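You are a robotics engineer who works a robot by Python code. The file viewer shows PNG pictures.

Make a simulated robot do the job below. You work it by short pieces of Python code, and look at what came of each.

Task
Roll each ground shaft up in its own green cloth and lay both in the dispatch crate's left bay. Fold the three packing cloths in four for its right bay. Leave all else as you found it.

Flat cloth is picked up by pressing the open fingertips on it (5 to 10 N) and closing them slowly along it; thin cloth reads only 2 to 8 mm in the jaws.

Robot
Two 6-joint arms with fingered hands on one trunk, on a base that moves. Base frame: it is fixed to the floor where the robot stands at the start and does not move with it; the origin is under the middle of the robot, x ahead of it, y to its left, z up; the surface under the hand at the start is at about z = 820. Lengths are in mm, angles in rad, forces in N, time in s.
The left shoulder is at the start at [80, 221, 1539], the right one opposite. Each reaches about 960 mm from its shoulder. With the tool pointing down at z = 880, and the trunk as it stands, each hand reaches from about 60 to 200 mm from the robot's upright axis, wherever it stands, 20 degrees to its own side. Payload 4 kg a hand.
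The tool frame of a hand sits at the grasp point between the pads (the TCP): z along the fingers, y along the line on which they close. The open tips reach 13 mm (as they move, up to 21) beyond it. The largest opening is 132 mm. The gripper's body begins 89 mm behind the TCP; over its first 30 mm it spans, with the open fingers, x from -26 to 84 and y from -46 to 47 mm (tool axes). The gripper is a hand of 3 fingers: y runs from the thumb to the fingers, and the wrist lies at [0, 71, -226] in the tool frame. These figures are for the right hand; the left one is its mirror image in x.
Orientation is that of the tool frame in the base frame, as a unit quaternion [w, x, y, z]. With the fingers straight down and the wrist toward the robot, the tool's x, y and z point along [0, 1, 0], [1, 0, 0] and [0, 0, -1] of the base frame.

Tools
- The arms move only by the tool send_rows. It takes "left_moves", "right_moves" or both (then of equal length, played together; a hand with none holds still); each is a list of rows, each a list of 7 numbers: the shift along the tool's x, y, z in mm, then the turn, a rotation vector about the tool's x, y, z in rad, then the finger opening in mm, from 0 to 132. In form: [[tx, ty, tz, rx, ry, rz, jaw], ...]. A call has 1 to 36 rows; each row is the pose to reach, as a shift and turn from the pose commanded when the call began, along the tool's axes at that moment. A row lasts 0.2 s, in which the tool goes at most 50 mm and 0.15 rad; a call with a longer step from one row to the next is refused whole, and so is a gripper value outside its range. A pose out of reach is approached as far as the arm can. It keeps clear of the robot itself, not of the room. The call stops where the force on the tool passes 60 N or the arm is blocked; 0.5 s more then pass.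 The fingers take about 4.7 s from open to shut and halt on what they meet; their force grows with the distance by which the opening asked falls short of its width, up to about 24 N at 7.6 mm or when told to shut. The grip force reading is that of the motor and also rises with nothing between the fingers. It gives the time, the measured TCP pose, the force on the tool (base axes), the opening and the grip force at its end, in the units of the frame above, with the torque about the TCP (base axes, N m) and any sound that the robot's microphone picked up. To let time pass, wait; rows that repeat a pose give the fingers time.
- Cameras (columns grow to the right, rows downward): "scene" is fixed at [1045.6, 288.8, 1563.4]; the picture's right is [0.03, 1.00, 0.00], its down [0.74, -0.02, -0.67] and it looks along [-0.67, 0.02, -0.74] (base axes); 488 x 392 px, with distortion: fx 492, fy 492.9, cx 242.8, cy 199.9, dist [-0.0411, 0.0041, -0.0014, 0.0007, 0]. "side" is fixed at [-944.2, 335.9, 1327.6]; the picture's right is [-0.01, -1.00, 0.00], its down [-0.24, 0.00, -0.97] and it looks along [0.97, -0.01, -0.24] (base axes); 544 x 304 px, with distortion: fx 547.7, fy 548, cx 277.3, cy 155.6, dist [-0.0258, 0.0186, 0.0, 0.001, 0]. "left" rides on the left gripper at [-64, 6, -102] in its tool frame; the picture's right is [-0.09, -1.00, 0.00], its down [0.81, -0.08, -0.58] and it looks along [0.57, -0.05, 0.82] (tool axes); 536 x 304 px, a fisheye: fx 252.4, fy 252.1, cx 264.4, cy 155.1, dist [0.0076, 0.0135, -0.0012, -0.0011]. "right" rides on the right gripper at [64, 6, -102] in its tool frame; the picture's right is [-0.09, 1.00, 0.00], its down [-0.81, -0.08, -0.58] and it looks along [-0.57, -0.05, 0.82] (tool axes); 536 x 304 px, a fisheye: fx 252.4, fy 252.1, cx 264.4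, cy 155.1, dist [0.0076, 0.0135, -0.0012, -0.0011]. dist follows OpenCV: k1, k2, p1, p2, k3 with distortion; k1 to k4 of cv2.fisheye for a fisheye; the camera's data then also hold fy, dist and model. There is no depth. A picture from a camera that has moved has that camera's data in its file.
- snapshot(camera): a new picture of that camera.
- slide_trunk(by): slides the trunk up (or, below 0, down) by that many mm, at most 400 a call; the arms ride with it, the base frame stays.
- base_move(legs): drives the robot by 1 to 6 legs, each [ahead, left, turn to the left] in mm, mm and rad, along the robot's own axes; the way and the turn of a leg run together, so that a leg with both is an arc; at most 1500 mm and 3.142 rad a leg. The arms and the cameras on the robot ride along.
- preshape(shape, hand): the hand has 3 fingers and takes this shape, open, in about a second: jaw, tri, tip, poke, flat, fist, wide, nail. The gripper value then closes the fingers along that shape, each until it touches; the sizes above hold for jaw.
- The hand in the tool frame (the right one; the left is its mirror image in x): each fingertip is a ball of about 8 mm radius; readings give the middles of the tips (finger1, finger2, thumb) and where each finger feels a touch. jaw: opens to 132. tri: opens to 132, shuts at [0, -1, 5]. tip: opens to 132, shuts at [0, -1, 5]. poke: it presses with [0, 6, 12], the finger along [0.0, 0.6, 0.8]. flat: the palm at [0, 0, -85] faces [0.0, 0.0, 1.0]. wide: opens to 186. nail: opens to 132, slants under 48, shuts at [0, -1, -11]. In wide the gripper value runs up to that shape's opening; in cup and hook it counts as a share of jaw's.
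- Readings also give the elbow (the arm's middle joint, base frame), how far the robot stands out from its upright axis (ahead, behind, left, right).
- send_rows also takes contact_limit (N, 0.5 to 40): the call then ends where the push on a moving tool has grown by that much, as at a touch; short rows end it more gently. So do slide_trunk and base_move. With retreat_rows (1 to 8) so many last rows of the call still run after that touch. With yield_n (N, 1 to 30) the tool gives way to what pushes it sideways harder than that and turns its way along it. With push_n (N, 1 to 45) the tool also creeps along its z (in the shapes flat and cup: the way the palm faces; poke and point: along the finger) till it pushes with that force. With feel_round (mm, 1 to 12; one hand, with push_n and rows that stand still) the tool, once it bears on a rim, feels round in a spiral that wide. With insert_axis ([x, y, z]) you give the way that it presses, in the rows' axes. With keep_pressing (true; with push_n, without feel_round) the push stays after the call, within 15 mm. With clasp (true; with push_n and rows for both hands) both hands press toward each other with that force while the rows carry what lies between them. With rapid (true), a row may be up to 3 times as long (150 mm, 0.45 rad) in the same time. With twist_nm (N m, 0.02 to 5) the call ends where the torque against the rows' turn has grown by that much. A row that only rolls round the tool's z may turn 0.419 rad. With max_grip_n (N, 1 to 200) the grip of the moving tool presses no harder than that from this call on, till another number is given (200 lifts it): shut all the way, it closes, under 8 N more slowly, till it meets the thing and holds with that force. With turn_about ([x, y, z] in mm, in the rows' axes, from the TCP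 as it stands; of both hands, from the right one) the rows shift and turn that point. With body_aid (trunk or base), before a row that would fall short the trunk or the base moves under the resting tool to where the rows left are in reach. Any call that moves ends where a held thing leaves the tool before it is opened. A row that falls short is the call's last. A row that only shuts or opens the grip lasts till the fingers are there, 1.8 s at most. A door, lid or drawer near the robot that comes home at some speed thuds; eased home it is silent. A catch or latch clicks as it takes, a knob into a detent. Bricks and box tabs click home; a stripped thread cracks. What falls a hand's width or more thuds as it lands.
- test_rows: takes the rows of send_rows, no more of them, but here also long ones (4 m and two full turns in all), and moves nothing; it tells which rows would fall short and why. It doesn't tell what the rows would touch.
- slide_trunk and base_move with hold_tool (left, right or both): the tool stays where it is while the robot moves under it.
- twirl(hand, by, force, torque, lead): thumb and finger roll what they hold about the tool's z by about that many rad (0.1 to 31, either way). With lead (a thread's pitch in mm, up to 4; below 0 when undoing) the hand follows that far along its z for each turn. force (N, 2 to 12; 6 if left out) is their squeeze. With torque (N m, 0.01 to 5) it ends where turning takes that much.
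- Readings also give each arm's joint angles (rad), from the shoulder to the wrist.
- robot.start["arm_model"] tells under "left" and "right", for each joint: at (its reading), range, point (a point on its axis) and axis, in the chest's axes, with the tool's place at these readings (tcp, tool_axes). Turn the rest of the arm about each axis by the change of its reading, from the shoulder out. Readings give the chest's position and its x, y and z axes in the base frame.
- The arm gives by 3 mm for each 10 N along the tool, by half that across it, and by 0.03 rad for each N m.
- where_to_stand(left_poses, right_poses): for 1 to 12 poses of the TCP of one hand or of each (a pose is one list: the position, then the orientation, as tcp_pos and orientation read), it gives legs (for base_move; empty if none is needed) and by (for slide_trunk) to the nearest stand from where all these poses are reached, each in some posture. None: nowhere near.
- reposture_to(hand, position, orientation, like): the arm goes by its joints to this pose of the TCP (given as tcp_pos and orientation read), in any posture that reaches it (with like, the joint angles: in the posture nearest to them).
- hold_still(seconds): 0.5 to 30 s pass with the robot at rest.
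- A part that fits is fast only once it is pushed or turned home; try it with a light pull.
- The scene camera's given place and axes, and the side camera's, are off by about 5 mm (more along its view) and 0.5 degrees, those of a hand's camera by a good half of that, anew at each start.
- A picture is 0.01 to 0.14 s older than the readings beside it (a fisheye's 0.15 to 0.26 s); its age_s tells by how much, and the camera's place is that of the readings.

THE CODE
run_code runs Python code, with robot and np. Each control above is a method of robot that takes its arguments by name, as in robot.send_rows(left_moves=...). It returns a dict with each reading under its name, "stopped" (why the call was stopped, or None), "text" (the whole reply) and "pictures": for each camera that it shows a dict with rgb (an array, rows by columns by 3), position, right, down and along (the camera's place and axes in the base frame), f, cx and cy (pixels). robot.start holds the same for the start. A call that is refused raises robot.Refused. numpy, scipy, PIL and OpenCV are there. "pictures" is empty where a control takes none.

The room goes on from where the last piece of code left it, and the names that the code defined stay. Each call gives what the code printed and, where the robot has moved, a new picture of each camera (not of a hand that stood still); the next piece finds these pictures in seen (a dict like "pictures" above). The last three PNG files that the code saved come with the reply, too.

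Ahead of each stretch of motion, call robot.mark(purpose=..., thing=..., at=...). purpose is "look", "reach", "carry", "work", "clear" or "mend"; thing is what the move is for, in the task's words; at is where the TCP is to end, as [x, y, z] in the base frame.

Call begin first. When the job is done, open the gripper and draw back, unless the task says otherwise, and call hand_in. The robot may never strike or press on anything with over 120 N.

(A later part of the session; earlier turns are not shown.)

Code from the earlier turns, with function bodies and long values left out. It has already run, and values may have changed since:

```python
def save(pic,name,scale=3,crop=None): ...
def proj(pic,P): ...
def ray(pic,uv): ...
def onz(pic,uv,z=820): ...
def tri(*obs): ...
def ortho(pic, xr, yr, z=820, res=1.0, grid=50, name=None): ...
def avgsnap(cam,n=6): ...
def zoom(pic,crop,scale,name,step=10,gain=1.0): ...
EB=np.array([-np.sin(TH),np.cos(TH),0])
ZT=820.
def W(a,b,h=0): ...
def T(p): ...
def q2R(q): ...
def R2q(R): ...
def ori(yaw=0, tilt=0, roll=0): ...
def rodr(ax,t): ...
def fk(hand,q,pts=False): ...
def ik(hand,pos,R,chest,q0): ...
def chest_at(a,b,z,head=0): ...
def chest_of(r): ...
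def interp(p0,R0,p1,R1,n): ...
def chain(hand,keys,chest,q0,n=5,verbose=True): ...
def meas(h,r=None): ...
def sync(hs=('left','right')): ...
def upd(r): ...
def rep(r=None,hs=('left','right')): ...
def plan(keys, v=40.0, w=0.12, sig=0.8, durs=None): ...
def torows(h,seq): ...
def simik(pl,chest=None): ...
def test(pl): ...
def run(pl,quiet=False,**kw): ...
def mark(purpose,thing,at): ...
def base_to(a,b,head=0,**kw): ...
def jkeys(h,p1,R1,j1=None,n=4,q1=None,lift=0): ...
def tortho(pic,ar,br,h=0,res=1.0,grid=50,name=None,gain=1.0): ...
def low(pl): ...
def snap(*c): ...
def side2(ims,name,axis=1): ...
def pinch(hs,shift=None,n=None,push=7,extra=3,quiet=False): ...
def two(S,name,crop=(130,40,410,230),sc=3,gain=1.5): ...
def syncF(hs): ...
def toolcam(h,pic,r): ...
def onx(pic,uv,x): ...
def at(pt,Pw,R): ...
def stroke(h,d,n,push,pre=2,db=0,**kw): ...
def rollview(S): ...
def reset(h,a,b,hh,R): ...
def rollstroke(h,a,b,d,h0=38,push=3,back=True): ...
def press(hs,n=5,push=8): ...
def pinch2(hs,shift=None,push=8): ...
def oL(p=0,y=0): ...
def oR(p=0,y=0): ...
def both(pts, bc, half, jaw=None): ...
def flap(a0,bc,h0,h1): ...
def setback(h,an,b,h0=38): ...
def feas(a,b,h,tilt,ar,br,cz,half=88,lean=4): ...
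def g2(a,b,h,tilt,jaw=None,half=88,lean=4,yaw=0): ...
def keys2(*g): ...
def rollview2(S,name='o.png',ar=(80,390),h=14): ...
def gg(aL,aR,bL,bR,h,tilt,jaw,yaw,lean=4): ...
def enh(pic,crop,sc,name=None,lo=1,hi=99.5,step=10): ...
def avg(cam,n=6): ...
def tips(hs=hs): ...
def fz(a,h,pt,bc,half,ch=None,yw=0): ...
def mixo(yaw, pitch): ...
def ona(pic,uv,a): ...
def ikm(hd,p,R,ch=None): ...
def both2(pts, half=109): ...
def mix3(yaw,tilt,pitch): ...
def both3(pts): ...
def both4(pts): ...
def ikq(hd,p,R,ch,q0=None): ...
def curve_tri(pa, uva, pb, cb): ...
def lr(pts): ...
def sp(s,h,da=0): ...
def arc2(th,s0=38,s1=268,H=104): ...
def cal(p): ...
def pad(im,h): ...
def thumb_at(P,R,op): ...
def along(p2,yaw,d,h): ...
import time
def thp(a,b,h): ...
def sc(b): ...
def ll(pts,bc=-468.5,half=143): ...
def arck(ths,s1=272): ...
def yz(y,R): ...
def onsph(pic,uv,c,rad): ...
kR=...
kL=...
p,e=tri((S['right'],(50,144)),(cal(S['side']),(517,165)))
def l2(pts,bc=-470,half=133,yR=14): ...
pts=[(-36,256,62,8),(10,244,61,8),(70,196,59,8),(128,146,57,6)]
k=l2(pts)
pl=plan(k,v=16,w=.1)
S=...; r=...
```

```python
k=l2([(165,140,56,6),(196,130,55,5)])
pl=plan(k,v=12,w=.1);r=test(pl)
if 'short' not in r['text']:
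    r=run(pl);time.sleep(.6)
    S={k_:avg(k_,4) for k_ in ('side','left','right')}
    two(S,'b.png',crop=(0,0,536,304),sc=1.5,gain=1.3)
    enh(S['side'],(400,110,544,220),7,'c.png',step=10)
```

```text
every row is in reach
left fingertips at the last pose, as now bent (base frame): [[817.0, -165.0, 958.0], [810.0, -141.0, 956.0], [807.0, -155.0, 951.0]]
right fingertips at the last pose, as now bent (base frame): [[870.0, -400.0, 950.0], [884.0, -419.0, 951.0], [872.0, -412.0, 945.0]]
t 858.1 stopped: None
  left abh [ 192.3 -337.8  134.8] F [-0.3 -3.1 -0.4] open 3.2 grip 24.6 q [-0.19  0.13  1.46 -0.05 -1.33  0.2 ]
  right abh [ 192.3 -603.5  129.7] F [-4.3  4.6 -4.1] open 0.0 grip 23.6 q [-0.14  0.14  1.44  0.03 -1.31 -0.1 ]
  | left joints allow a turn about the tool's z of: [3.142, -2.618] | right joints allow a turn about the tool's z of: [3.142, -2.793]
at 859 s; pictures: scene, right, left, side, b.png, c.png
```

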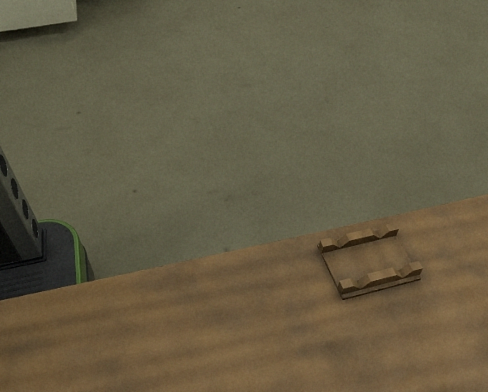

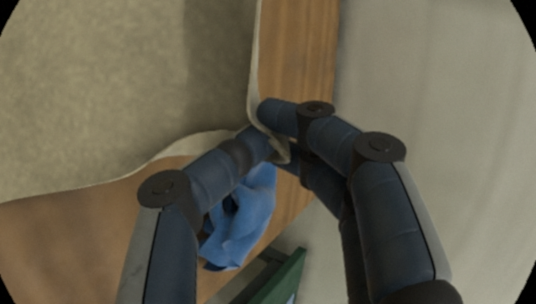

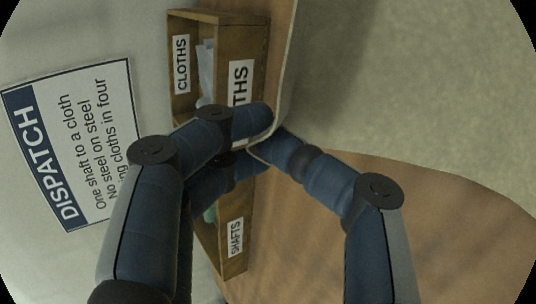

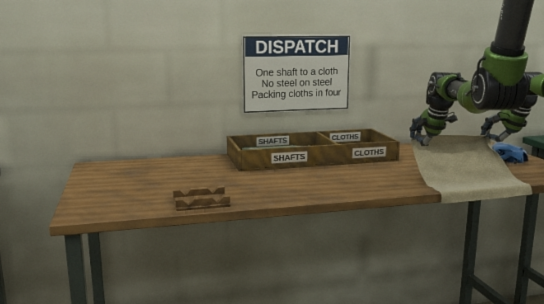

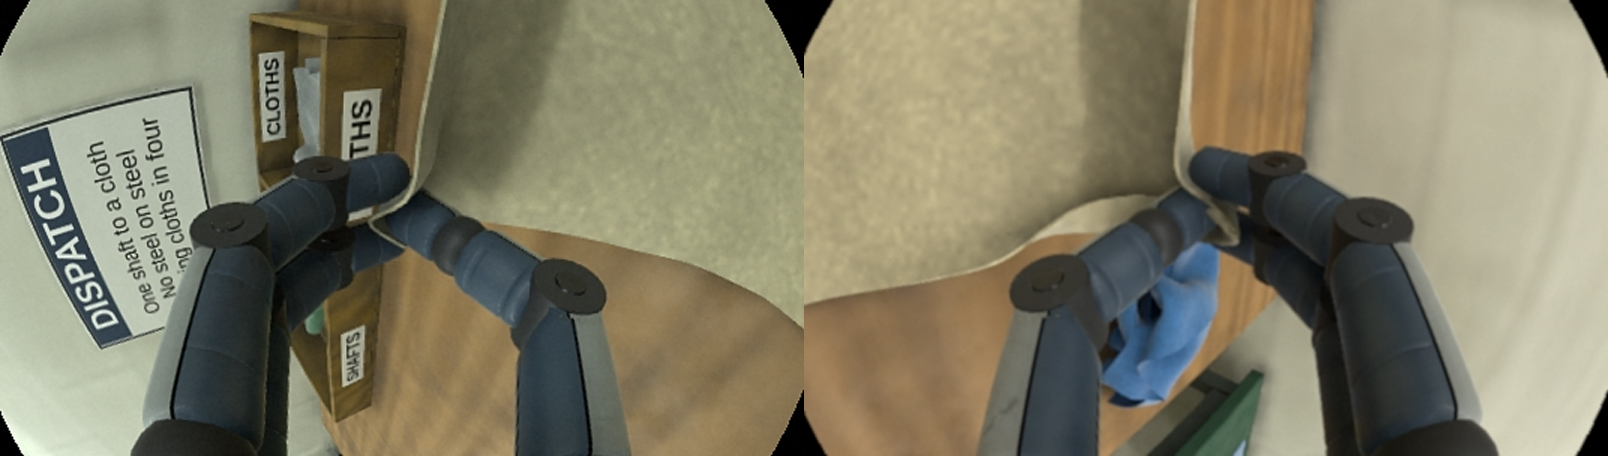

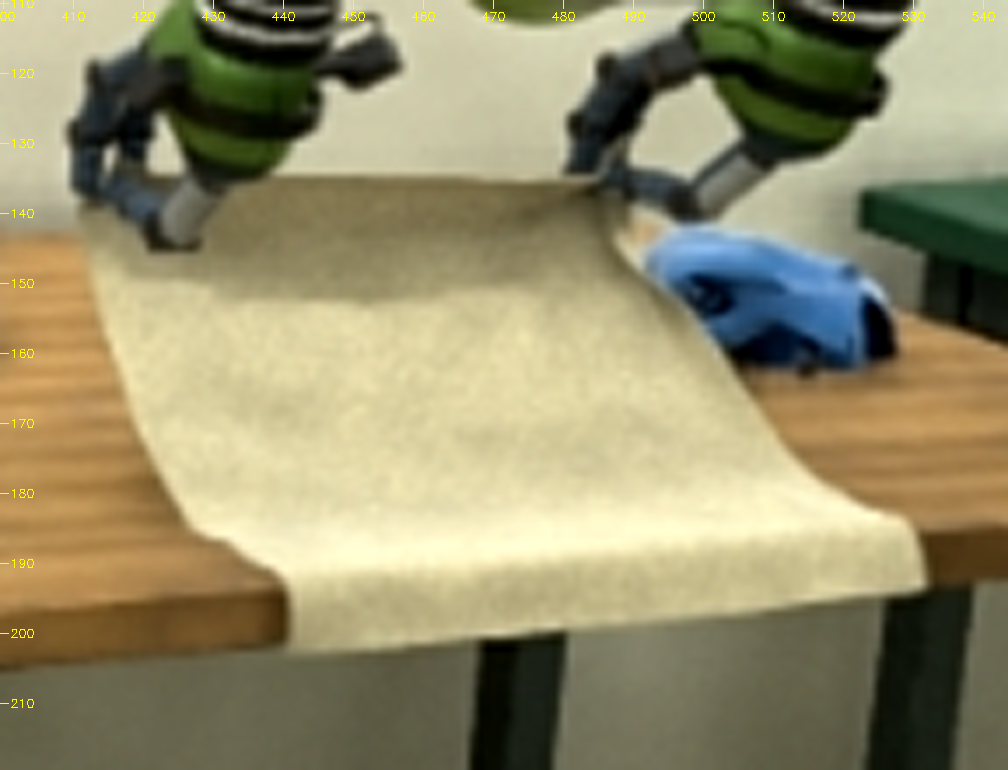

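```python
k=l2([(208,128,55,5),(160,128,55,4),(118,126,54,4),(84,94,52,3),(50,62,49,2)])
for h in k: k[h]=[(p-EB*d,R,j) for (p,R,j),d in zip(k[h],(0,0,2,6,12))]
pl=plan(k,v=[8,18,18,16,16],w=.1);r=test(pl)
if 'short' not in r['text']:
    mark('work','cream packing cloth: first fold',W(2,-337,24))
    r=run(pl);time.sleep(.4)
    S={k_:avg(k_,4) for k_ in ('side','left','right')}
    two(S,'b.png',crop=(0,0,536,304),sc=1.5,gain=1.3)
    enh(S['side'],(400,130,544,220),7,'c.png',step=10)
    a=tortho(S['left'],(-60,200),(-480,-280),h=3,res=.4,gain=1.3);b=tortho(S['right'],(-60,200),(-680,-480),h=3,res=.4,gain=1.3)
    side2([a,b],'a.png')
```

```text
every row is in reach
left fingertips at the last pose, as now bent (base frame): [[678.0, -210.0, 887.0], [671.0, -187.0, 886.0], [668.0, -200.0, 881.0]]
right fingertips at the last pose, as now bent (base frame): [[731.0, -445.0, 882.0], [745.0, -465.0, 883.0], [733.0, -458.0, 878.0]]
t 862.8 stopped: None
  left abh [  47.2 -350.1   65. ] F [ 0.2 -2.8  0.6] open 3.0 grip 24.1 q [-0.3  -0.16  1.62 -0.05 -1.3   0.31]
  right abh [  47.1 -615.8   62.9] F [-3.4  4.2 -3.5] open 0.0 grip 24.0 q [-0.18 -0.17  1.62  0.01 -1.29 -0.06]
  | left joints allow a turn about the tool's z of: [3.316, -2.269] | right joints allow a turn about the tool's z of: [2.967, -2.793]
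at 863 s; pictures: scene, right, left, side, b.png, c.png, a.png
```

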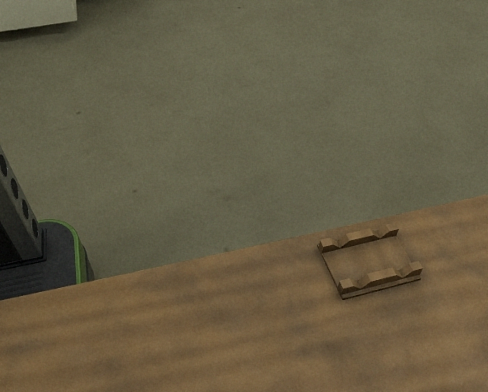

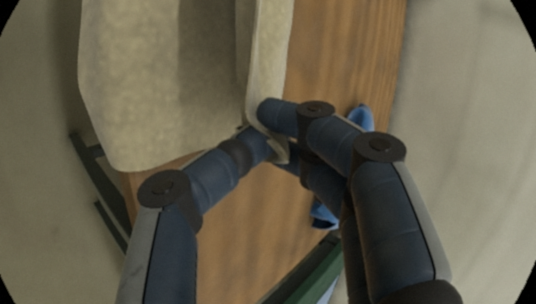

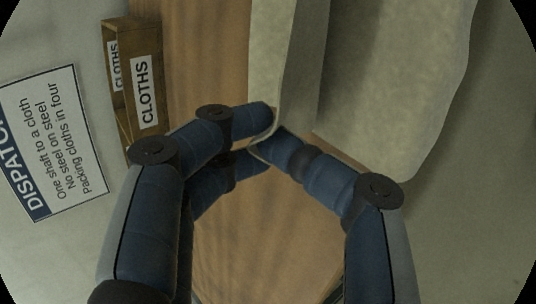

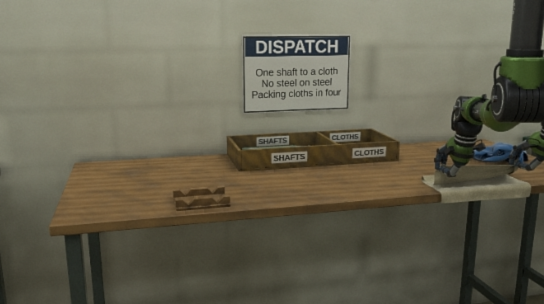

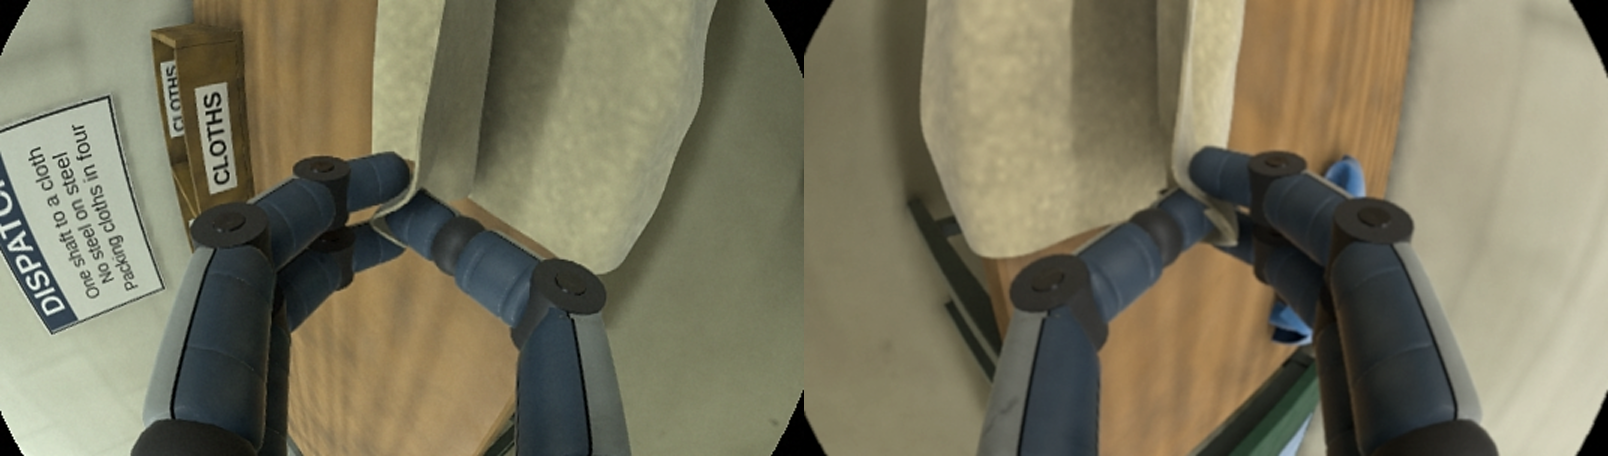

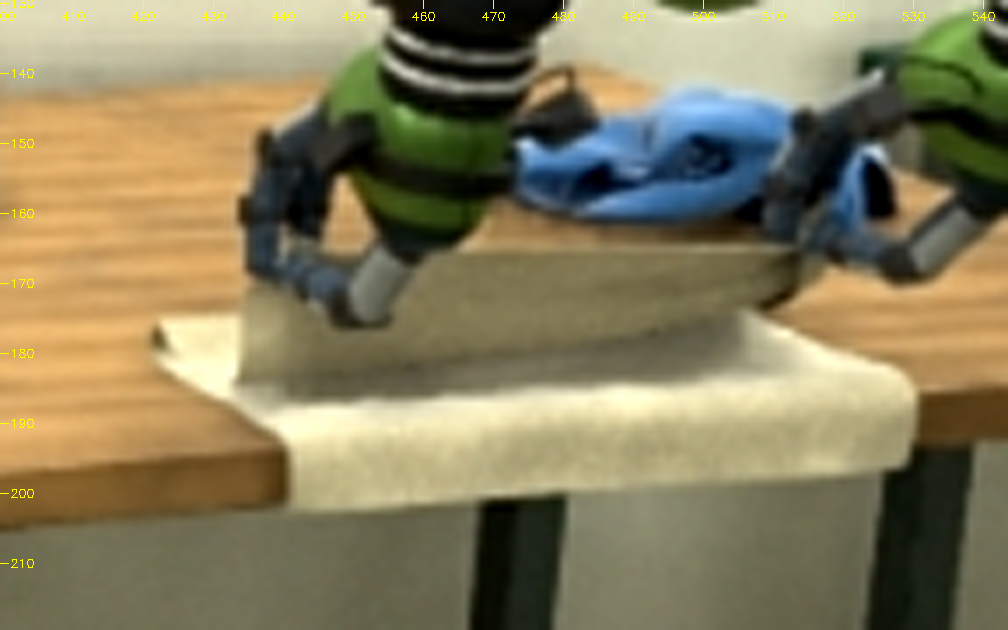

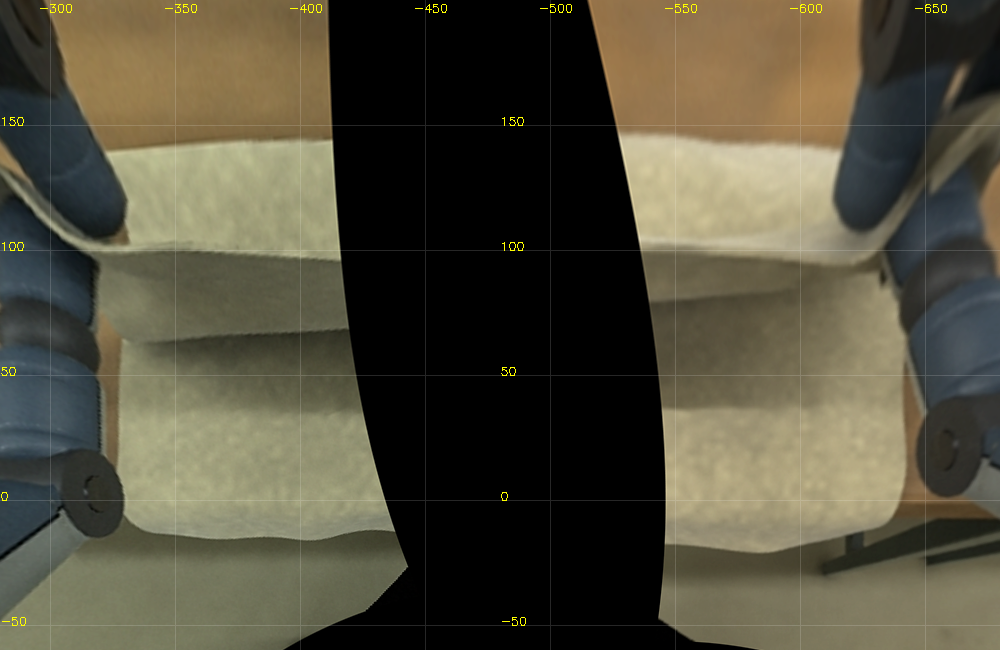

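```python
k=l2([(110,118,54,4),(190,130,55,5),(228,120,55,5)])
pl=plan(k,v=[22,20,10],w=.1);r=test(pl)
if 'short' not in r['text']:
    mark('mend','cream packing cloth: draw it further onto the table',k['left'][-1][0])
    r=run(pl);time.sleep(.4)
    S={k_:avg(k_,4) for k_ in ('side',)}
    enh(S['side'],(400,110,544,220),7,'c.png',step=10)
```

```text
every row is in reach
left fingertips at the last pose, as now bent (base frame): [[848.0, -157.0, 948.0], [842.0, -134.0, 946.0], [838.0, -147.0, 941.0]]
right fingertips at the last pose, as now bent (base frame): [[901.0, -392.0, 940.0], [916.0, -412.0, 941.0], [903.0, -405.0, 935.0]]
t 866.2 stopped: None
  left abh [ 224.9 -338.   124.9] F [-0.3 -3.  -0.2] open 3.0 grip 24.1 q [-0.18  0.23  1.31 -0.05 -1.28  0.18]
  right abh [ 225.  -603.4  120. ] F [-4.2  4.2 -4.3] open 0.0 grip 23.7 q [-0.14  0.24  1.29  0.03 -1.26 -0.11]
  | left joints allow a turn about the tool's z of: [3.142, -2.618] | right joints allow a turn about the tool's z of: [3.142, -2.793]
at 866 s; pictures: scene, right, left, side, c.png
```

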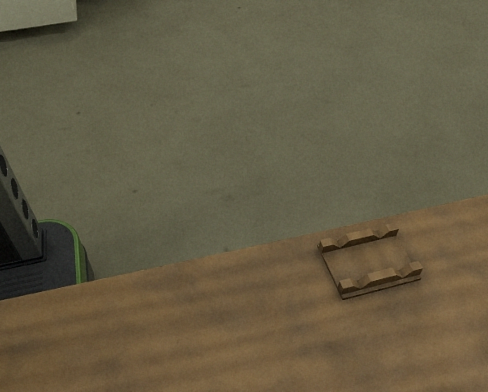

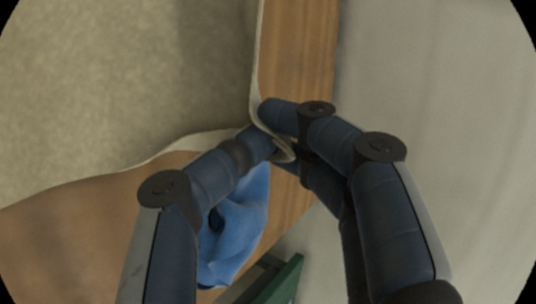

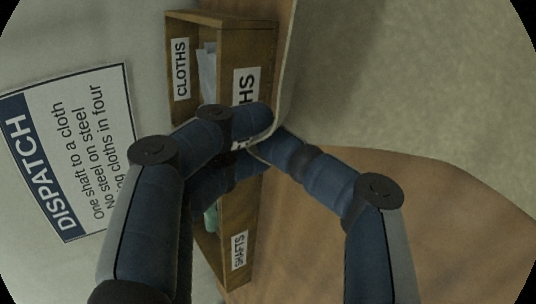

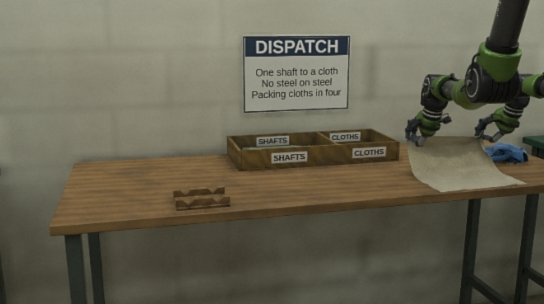

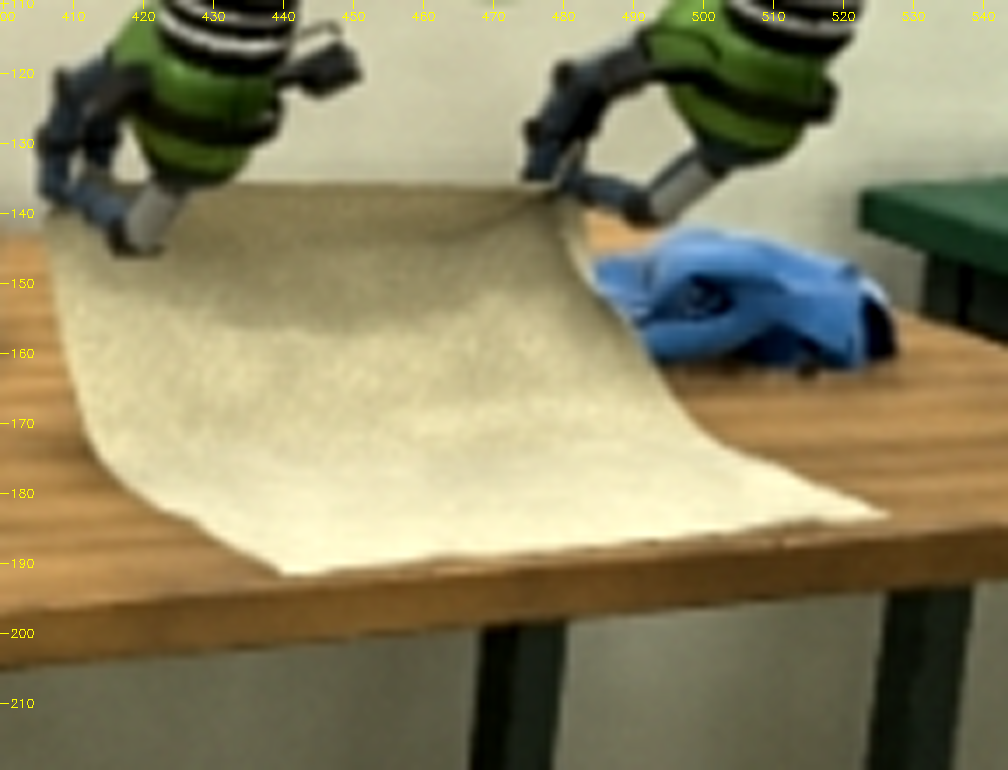

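```python
print(T(onz(cal(S['side']),(439.5,191.5),ZT+2)).round(0),T(onz(cal(S['side']),(526.5,183),ZT+2)).round(0))
k=l2([(190,128,55,4),(156,126,54,4),(122,95,52,3),(84,60,49,2),(54,36,44,0)],bc=-474)
for h in k: k[h]=[(p-EB*d,R,j) for (p,R,j),d in zip(k[h],(0,0,4,12,12))]
pl=plan(k,v=[16,16,16,16,12],w=.1);r=test(pl)
if 'short' not in r['text']:
    mark('work','cream packing cloth: first fold',W(30,-340,24))
    r=run(pl);time.sleep(.4)
    S={k_:avg(k_,4) for k_ in ('side','left','right')}
    two(S,'b.png',crop=(0,0,536,304),sc=1.5,gain=1.3)
    enh(S['side'],(400,130,544,220),7,'c.png',step=10)
    a=tortho(S['left'],(-40,220),(-480,-280),h=3,res=.4,gain=1.3);b=tortho(S['right'],(-40,220),(-680,-480),h=3,res=.4,gain=1.3)
    side2([a,b],'a.png')
```

```text
[   6. -325.    2.] [  16. -640.    2.]
every row is in reach
left fingertips at the last pose, as now bent (base frame): [[683.0, -213.0, 860.0], [676.0, -190.0, 858.0], [672.0, -203.0, 854.0]]
right fingertips at the last pose, as now bent (base frame): [[736.0, -448.0, 858.0], [750.0, -468.0, 857.0], [737.0, -461.0, 853.0]]
t 870.1 stopped: None
  left abh [  51.5 -354.    38.1] F [ 0.1 -2.8  0.2] open 3.0 grip 24.4 q [-0.29 -0.09  1.5  -0.02 -1.34  0.3 ]
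  right abh [  51.4 -619.7   37.8] F [-3.3  4.5 -3.6] open 0.0 grip 23.9 q [-0.17 -0.11  1.52  0.   -1.33 -0.07]
  | left joints allow a turn about the tool's z of: [3.491, -2.269] | right joints allow a turn about the tool's z of: [3.142, -2.793]
at 870 s; pictures: scene, right, left, side, b.png, c.png, a.png
```

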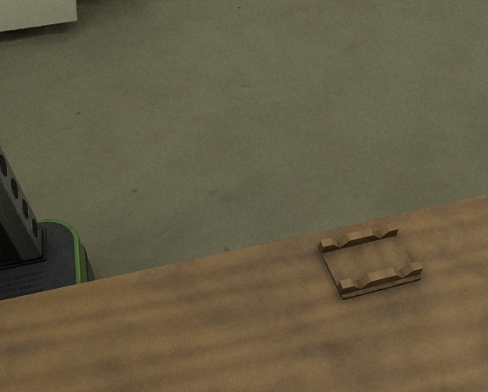

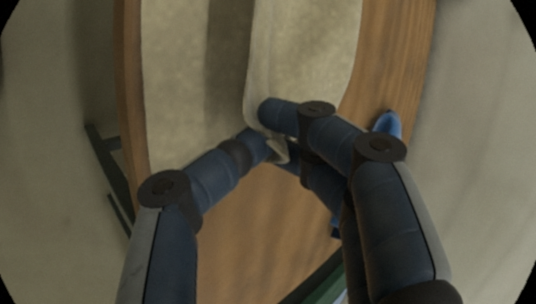

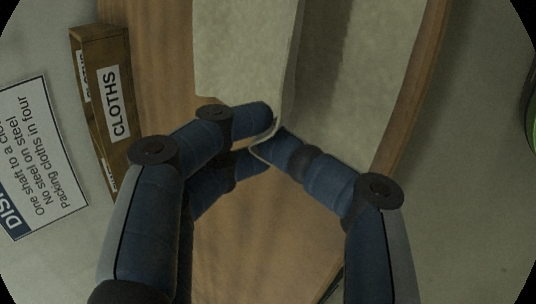

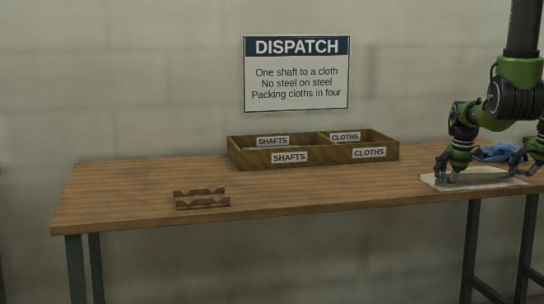

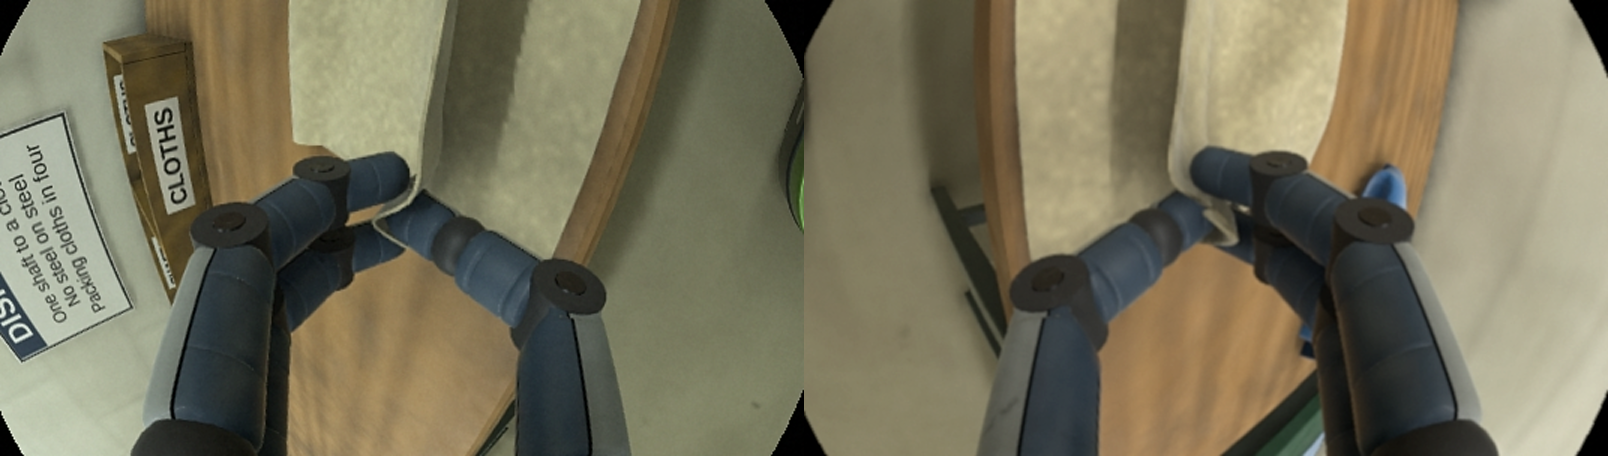

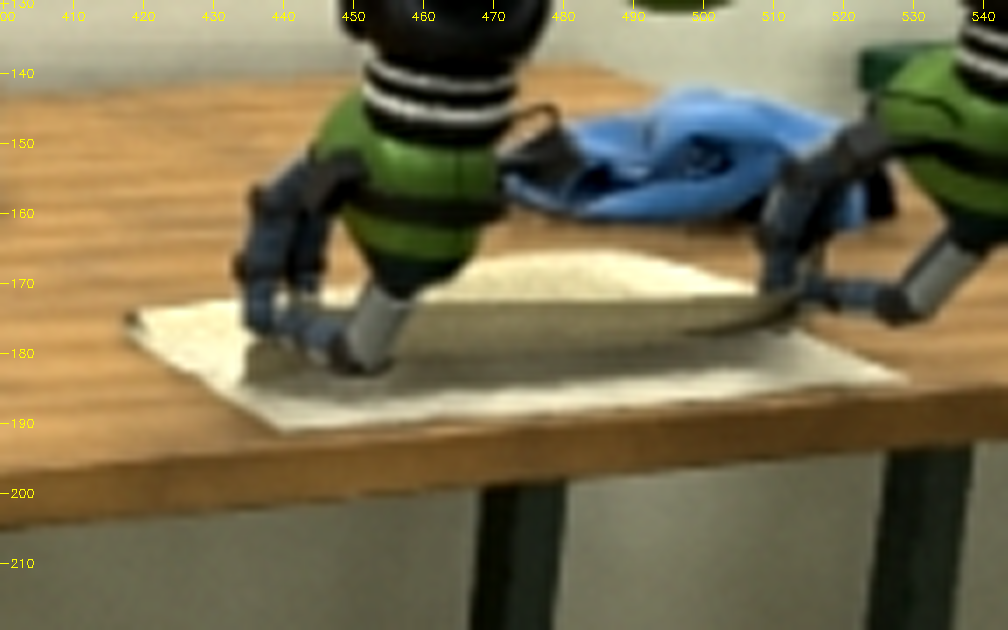

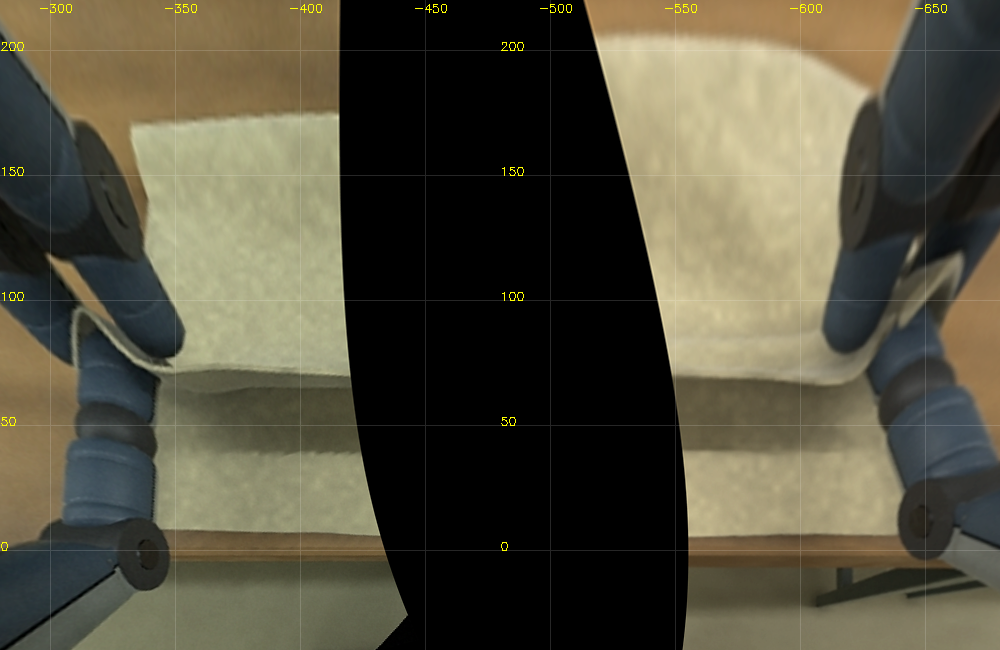

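```python
kL=[(W(40,-348,28),ori(0,40),0),(W(27,-340,24),ori(0,38),0)]
kR=[(W(40,-614,28),ori(12,40),0),(W(28,-607,24),ori(10,38),0)]
r=run(plan({'left':kL,'right':kR},v=8,w=.08),contact_limit=10)
R38=ori(0,38);R38r=ori(10,38)
kL=[(W(26,-340,25),R38,12),(W(8,-340,29),R38,24),(W(-4,-340,62),R38,28),(W(40,-345,135),mix3(50,10,26),36)]
kR=[(W(27,-609,25),R38r,12),(W(9,-616,29),R38r,24),(W(-4,-622,62),R38r,28),(W(40,-665,140),mix3(-50,10,28),36)]
pl=plan({'left':kL,'right':kR},v=[6,9,18,30],w=.13)
simik(pl);r=test(pl)
if 'short' not in r['text']:
    mark('clear','cream packing cloth: let go of the first fold',kL[-1][0])
    r=run(pl)
    time.sleep(.3)
    S={k:avg(k,4) for k in ('side','left','right')}
    two(S,'b.png',crop=(0,0,536,304),sc=1.5,gain=1.3)
    enh(S['side'],(400,140,544,210),7,'c.png',step=20)
    a=tortho(S['left'],(-40,220),(-500,-280),h=5,res=.4,gain=1.3);b=tortho(S['right'],(-40,220),(-680,-460),h=5,res=.4,gain=1.3)
    side2([a,b],'a.png')
```

```text
t 872.1 stopped: None
  left abh [  24. -341.   26.] F [ 0.5 -3.   0.2] open 2.8 grip 24.1 q [-0.25 -0.11  1.51  0.01 -1.44  0.26]
  right abh [  25.3 -607.4   26.2] F [-2.7  3.8 -3. ] open 0.0 grip 24.9 q [-0.24 -0.11  1.51  0.   -1.43  0.07]
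  | left joints allow a turn about the tool's z of: [3.316, -2.443] | right joints allow a turn about the tool's z of: [2.793, -2.967]
 ik left rows 17 worst 0.0 at 16 margin 0.43 dq 0.09 [-0.18 -0.11  1.82  0.37 -1.55  0.99]
 ik right rows 17 worst 0.0 at 16 margin 0.41 dq 0.1 [-0.04 -0.14  1.86  0.39 -1.57  0.84]
every row is in reach
left fingertips at the last pose, as now bent (base frame): [[672.0, -198.0, 961.0], [652.0, -188.0, 952.0], [658.0, -201.0, 955.0]]
right fingertips at the last pose, as now bent (base frame): [[745.0, -502.0, 964.0], [735.0, -522.0, 954.0], [734.0, -507.0, 957.0]]
t 876.6 stopped: None
  left abh [  36.8 -346.   136.8] F [-0.2 -0.6  0. ] open 33.5 grip 0.1 q [-0.19 -0.13  1.85  0.36 -1.55  1.  ]
  right abh [  36.9 -665.5  141.9] F [-2.5  1.7 -3. ] open 34.0 grip 0.1 q [-0.04 -0.16  1.89  0.38 -1.58  0.84]
  | left joints allow a turn about the tool's z of: [4.189, -1.571] | right joints allow a turn about the tool's z of: [1.745, -4.014]
at 877 s; pictures: scene, right, left, side, b.png, c.png, a.png
```

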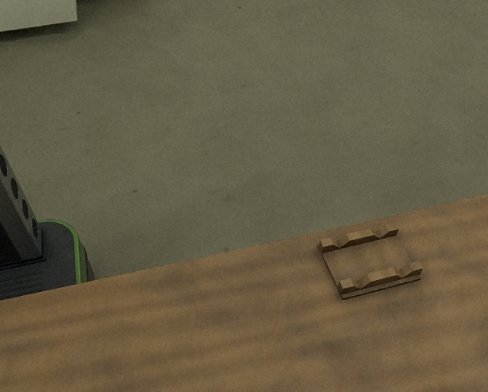

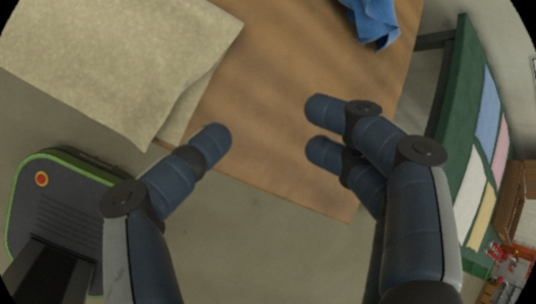

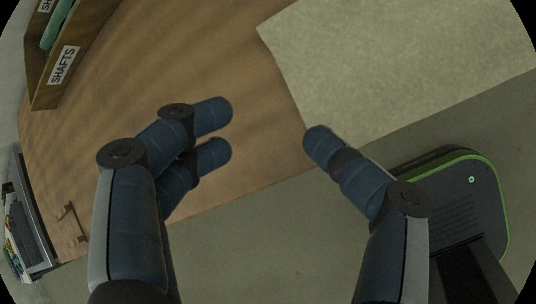

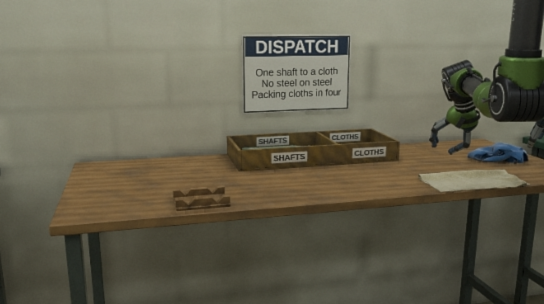

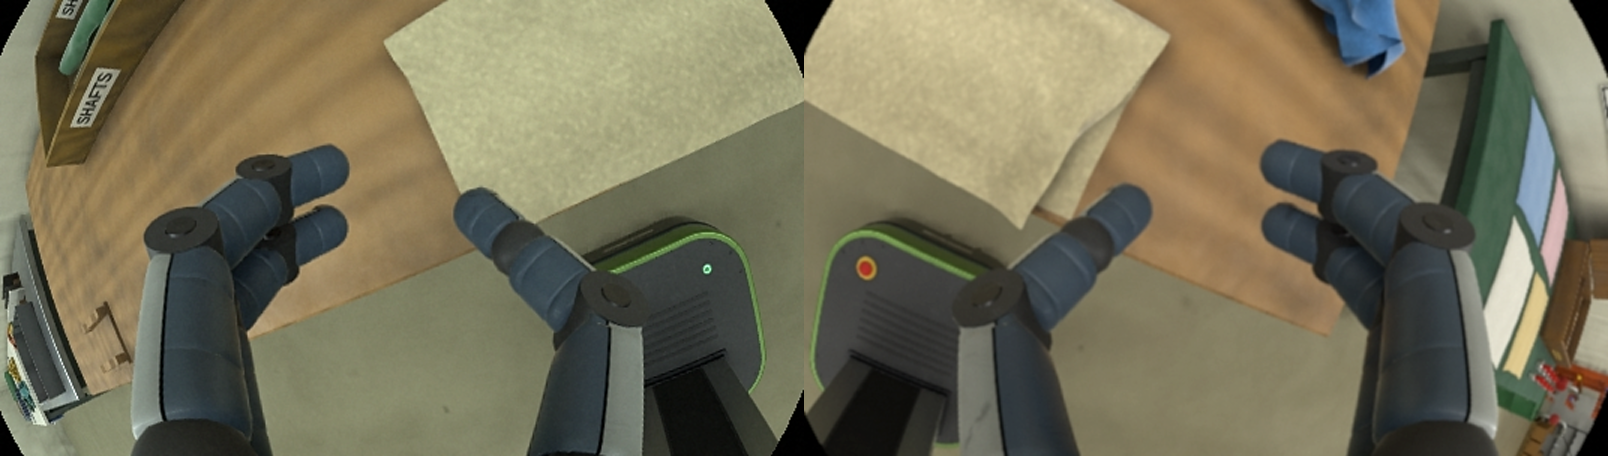

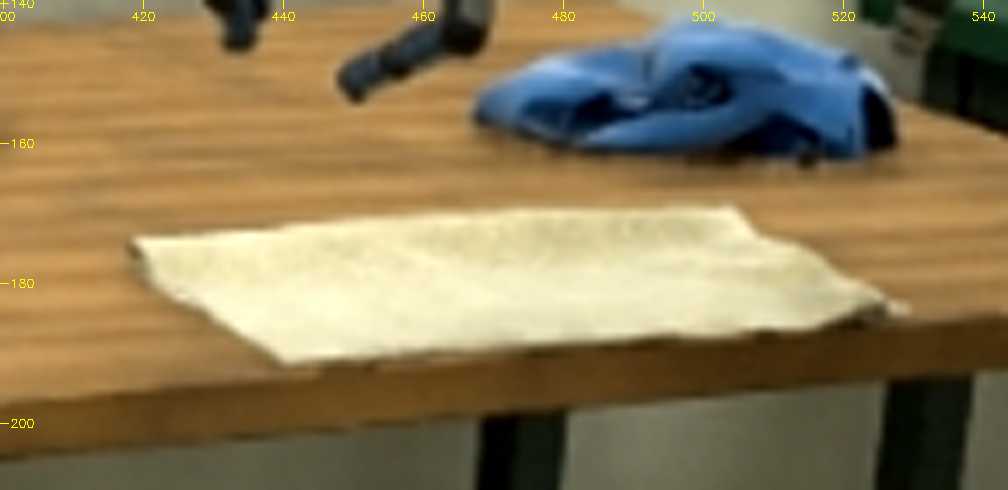

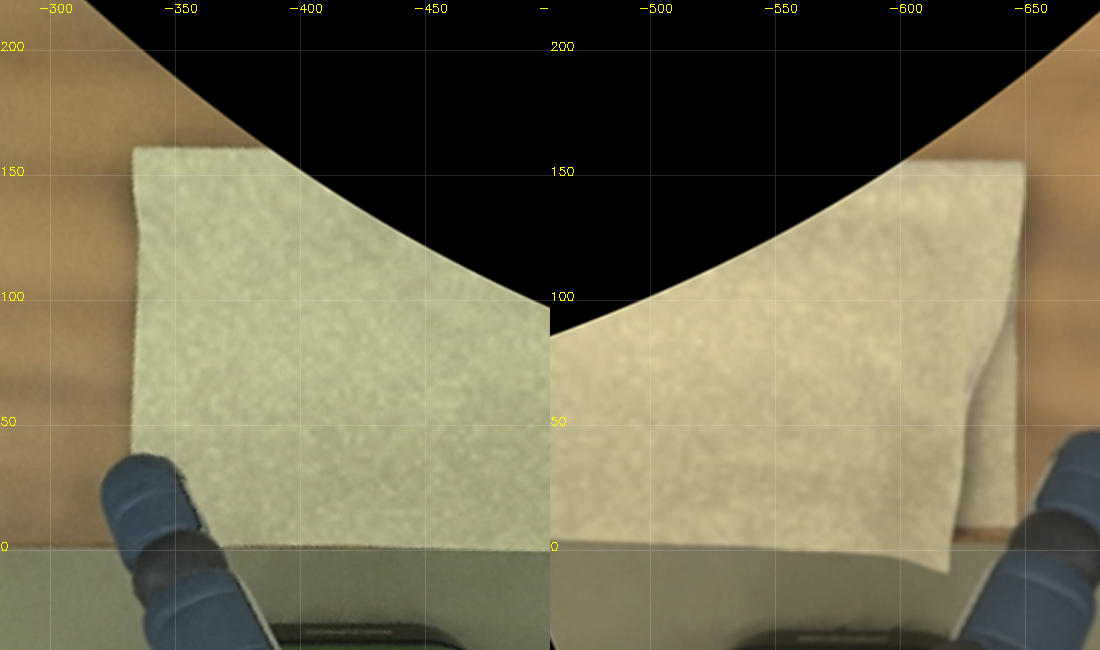

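```python
Rg=ori(0,60);o=40
def th_(a_,b_,h_,R=Rg,o=o): return (thumb_at(W(a_,b_,h_),R,o),R,o)
k=[(W(-30,-630,80),ori(-10,50),38),th_(-48,-611,8),th_(-34,-610,-16),th_(-11.5,-610,-15),th_(-10.5,-610,0),th_(-5,-608,12),th_(6,-600,16),th_(12,-566,17)]
pl=plan({'right':k},v=[30,26,14,10,6,6,6,10],w=.13,sig=.6);simik(pl);r=test(pl)
if 'short' not in r['text']:
    mark('mend','cream packing cloth: turned-under corner',k[-1][0])
    r=run(pl)
    S={k_:avg(k_,4) for k_ in ('side','right')}
    enh(S['right'],(120,20,400,260),4,'a.png',step=20)
    enh(S['side'],(470,150,544,210),12,'c.png',step=10)
```

```text
ik right rows 25 worst 0.0 at 18 margin 0.44 dq 0.17 [-0.51 -0.21  1.51 -0.2  -1.01  0.59]
every row is in reach
right fingertips at the last pose, as now bent (base frame): [[709.0, -401.0, 885.0], [714.0, -425.0, 885.0], [685.0, -419.0, 839.0]]
t 881.9 stopped: None
  right abh [  19.9 -566.9   45.3] F [-4.   2.4 -4.5] open 37.5 grip 0.0 q [-0.52 -0.23  1.54 -0.2  -1.01  0.6 ]
  | right joints allow a turn about the tool's z of: [2.094, -3.665]
at 882 s; pictures: scene, right, side, a.png, c.png
```

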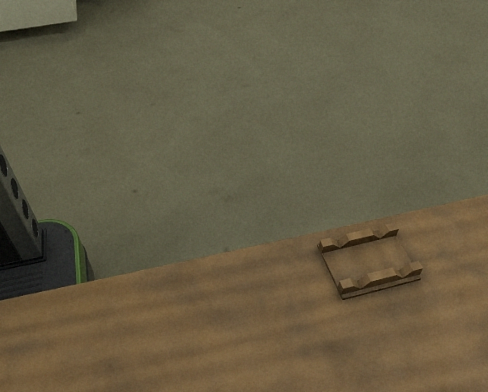

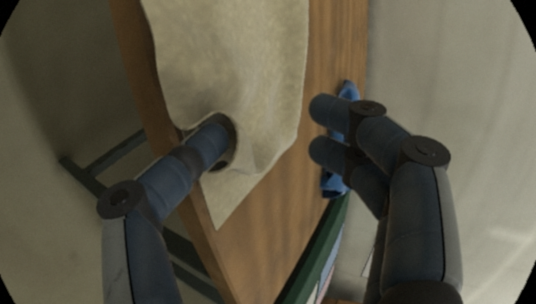

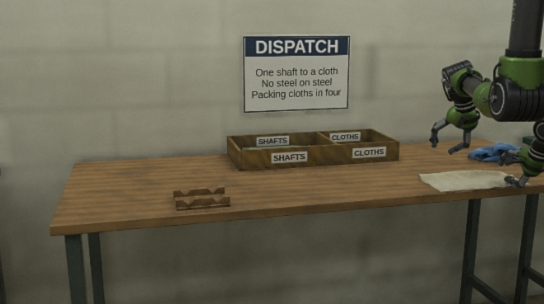

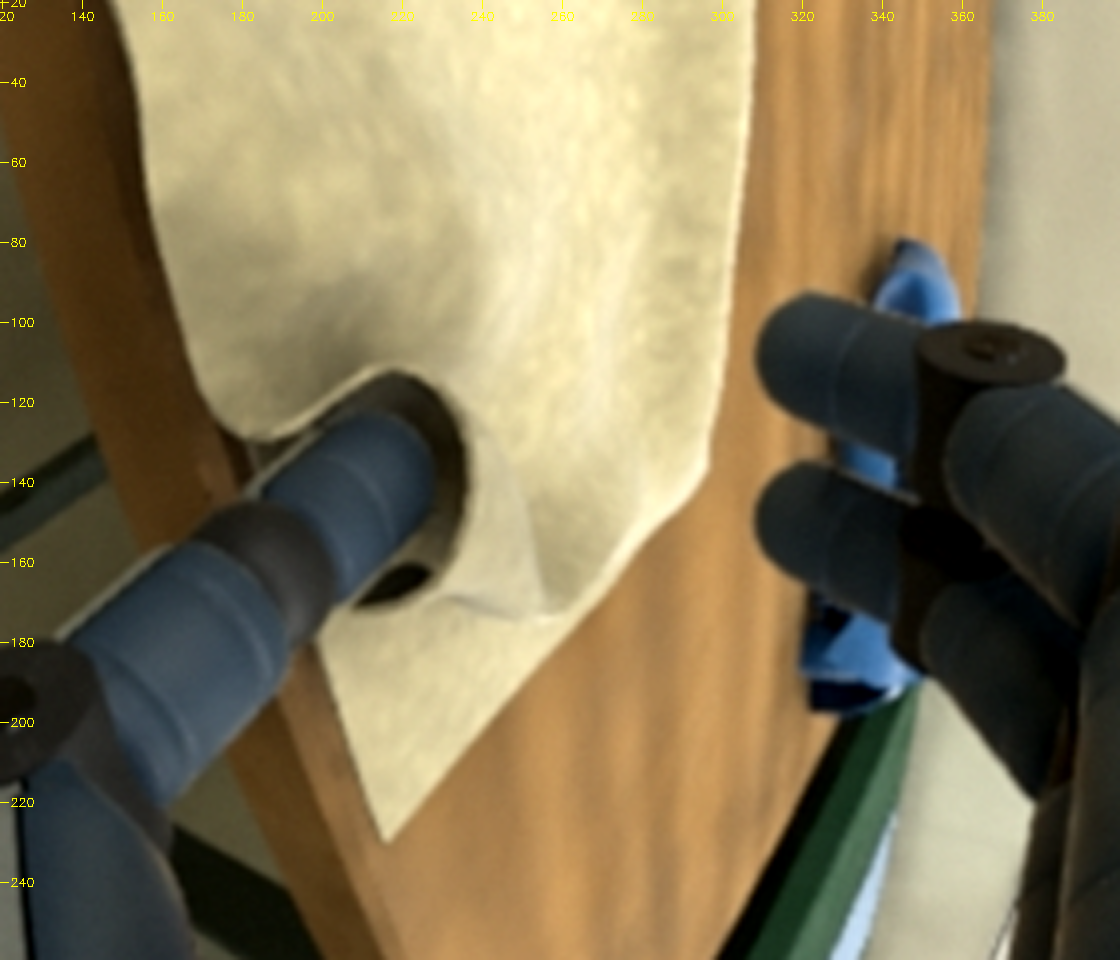

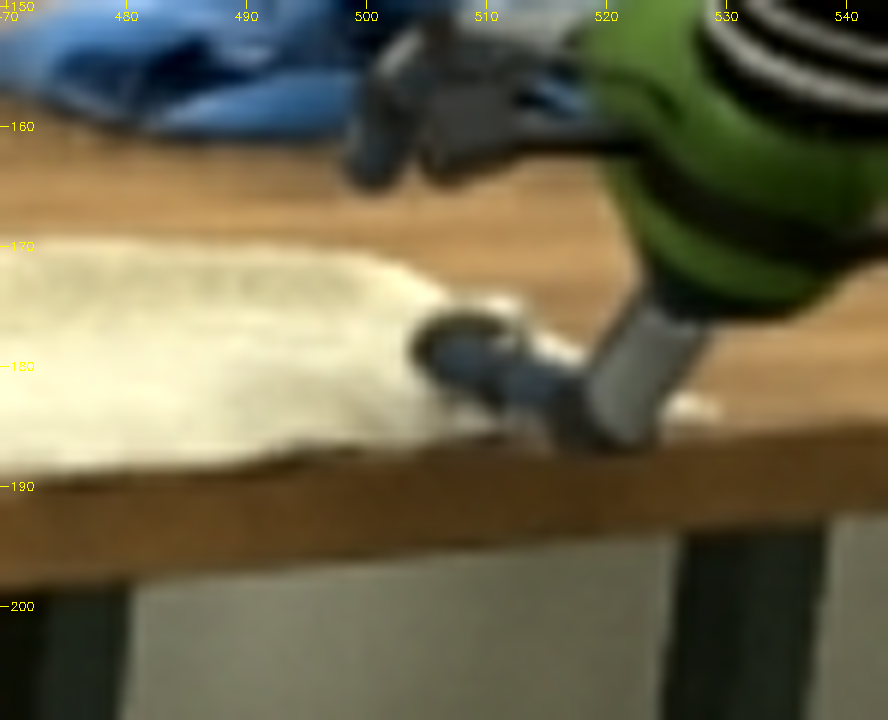

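```python
k=[th_(24,-576,16),th_(26,-620,15),th_(24,-660,14),th_(20,-682,16),(W(30,-720,100),mix3(-30,20,26),40)]
pl=plan({'right':k},v=[7,10,10,12,26],w=.13,sig=.6);simik(pl);r=test(pl)
if 'short' not in r['text']:
    r=run(pl)
    S={k_:avg(k_,4) for k_ in ('side','right')}
    enh(S['right'],(0,0,300,220),3.5,'a.png',step=20)
    enh(S['side'],(400,140,544,210),7,'c.png',step=20)
    tortho(S['right'],(-40,220),(-720,-460),h=5,res=.4,gain=1.3,name='b.png')
```

```text
ik right rows 19 worst 0.0 at 15 margin 0.57 dq 0.11 [ 0.04 -0.21  1.79  0.18 -1.44  0.43]
every row is in reach
right fingertips at the last pose, as now bent (base frame): [[762.0, -563.0, 939.0], [756.0, -586.0, 934.0], [720.0, -556.0, 899.0]]
t 886.3 stopped: None
  right abh [  26.5 -720.5  101.5] F [-3.2  1.8 -3.4] open 37.5 grip 0.0 q [ 0.05 -0.24  1.82  0.18 -1.44  0.43]
  | right joints allow a turn about the tool's z of: [2.094, -3.665]
at 886 s; pictures: scene, right, side, a.png, c.png, b.png
```

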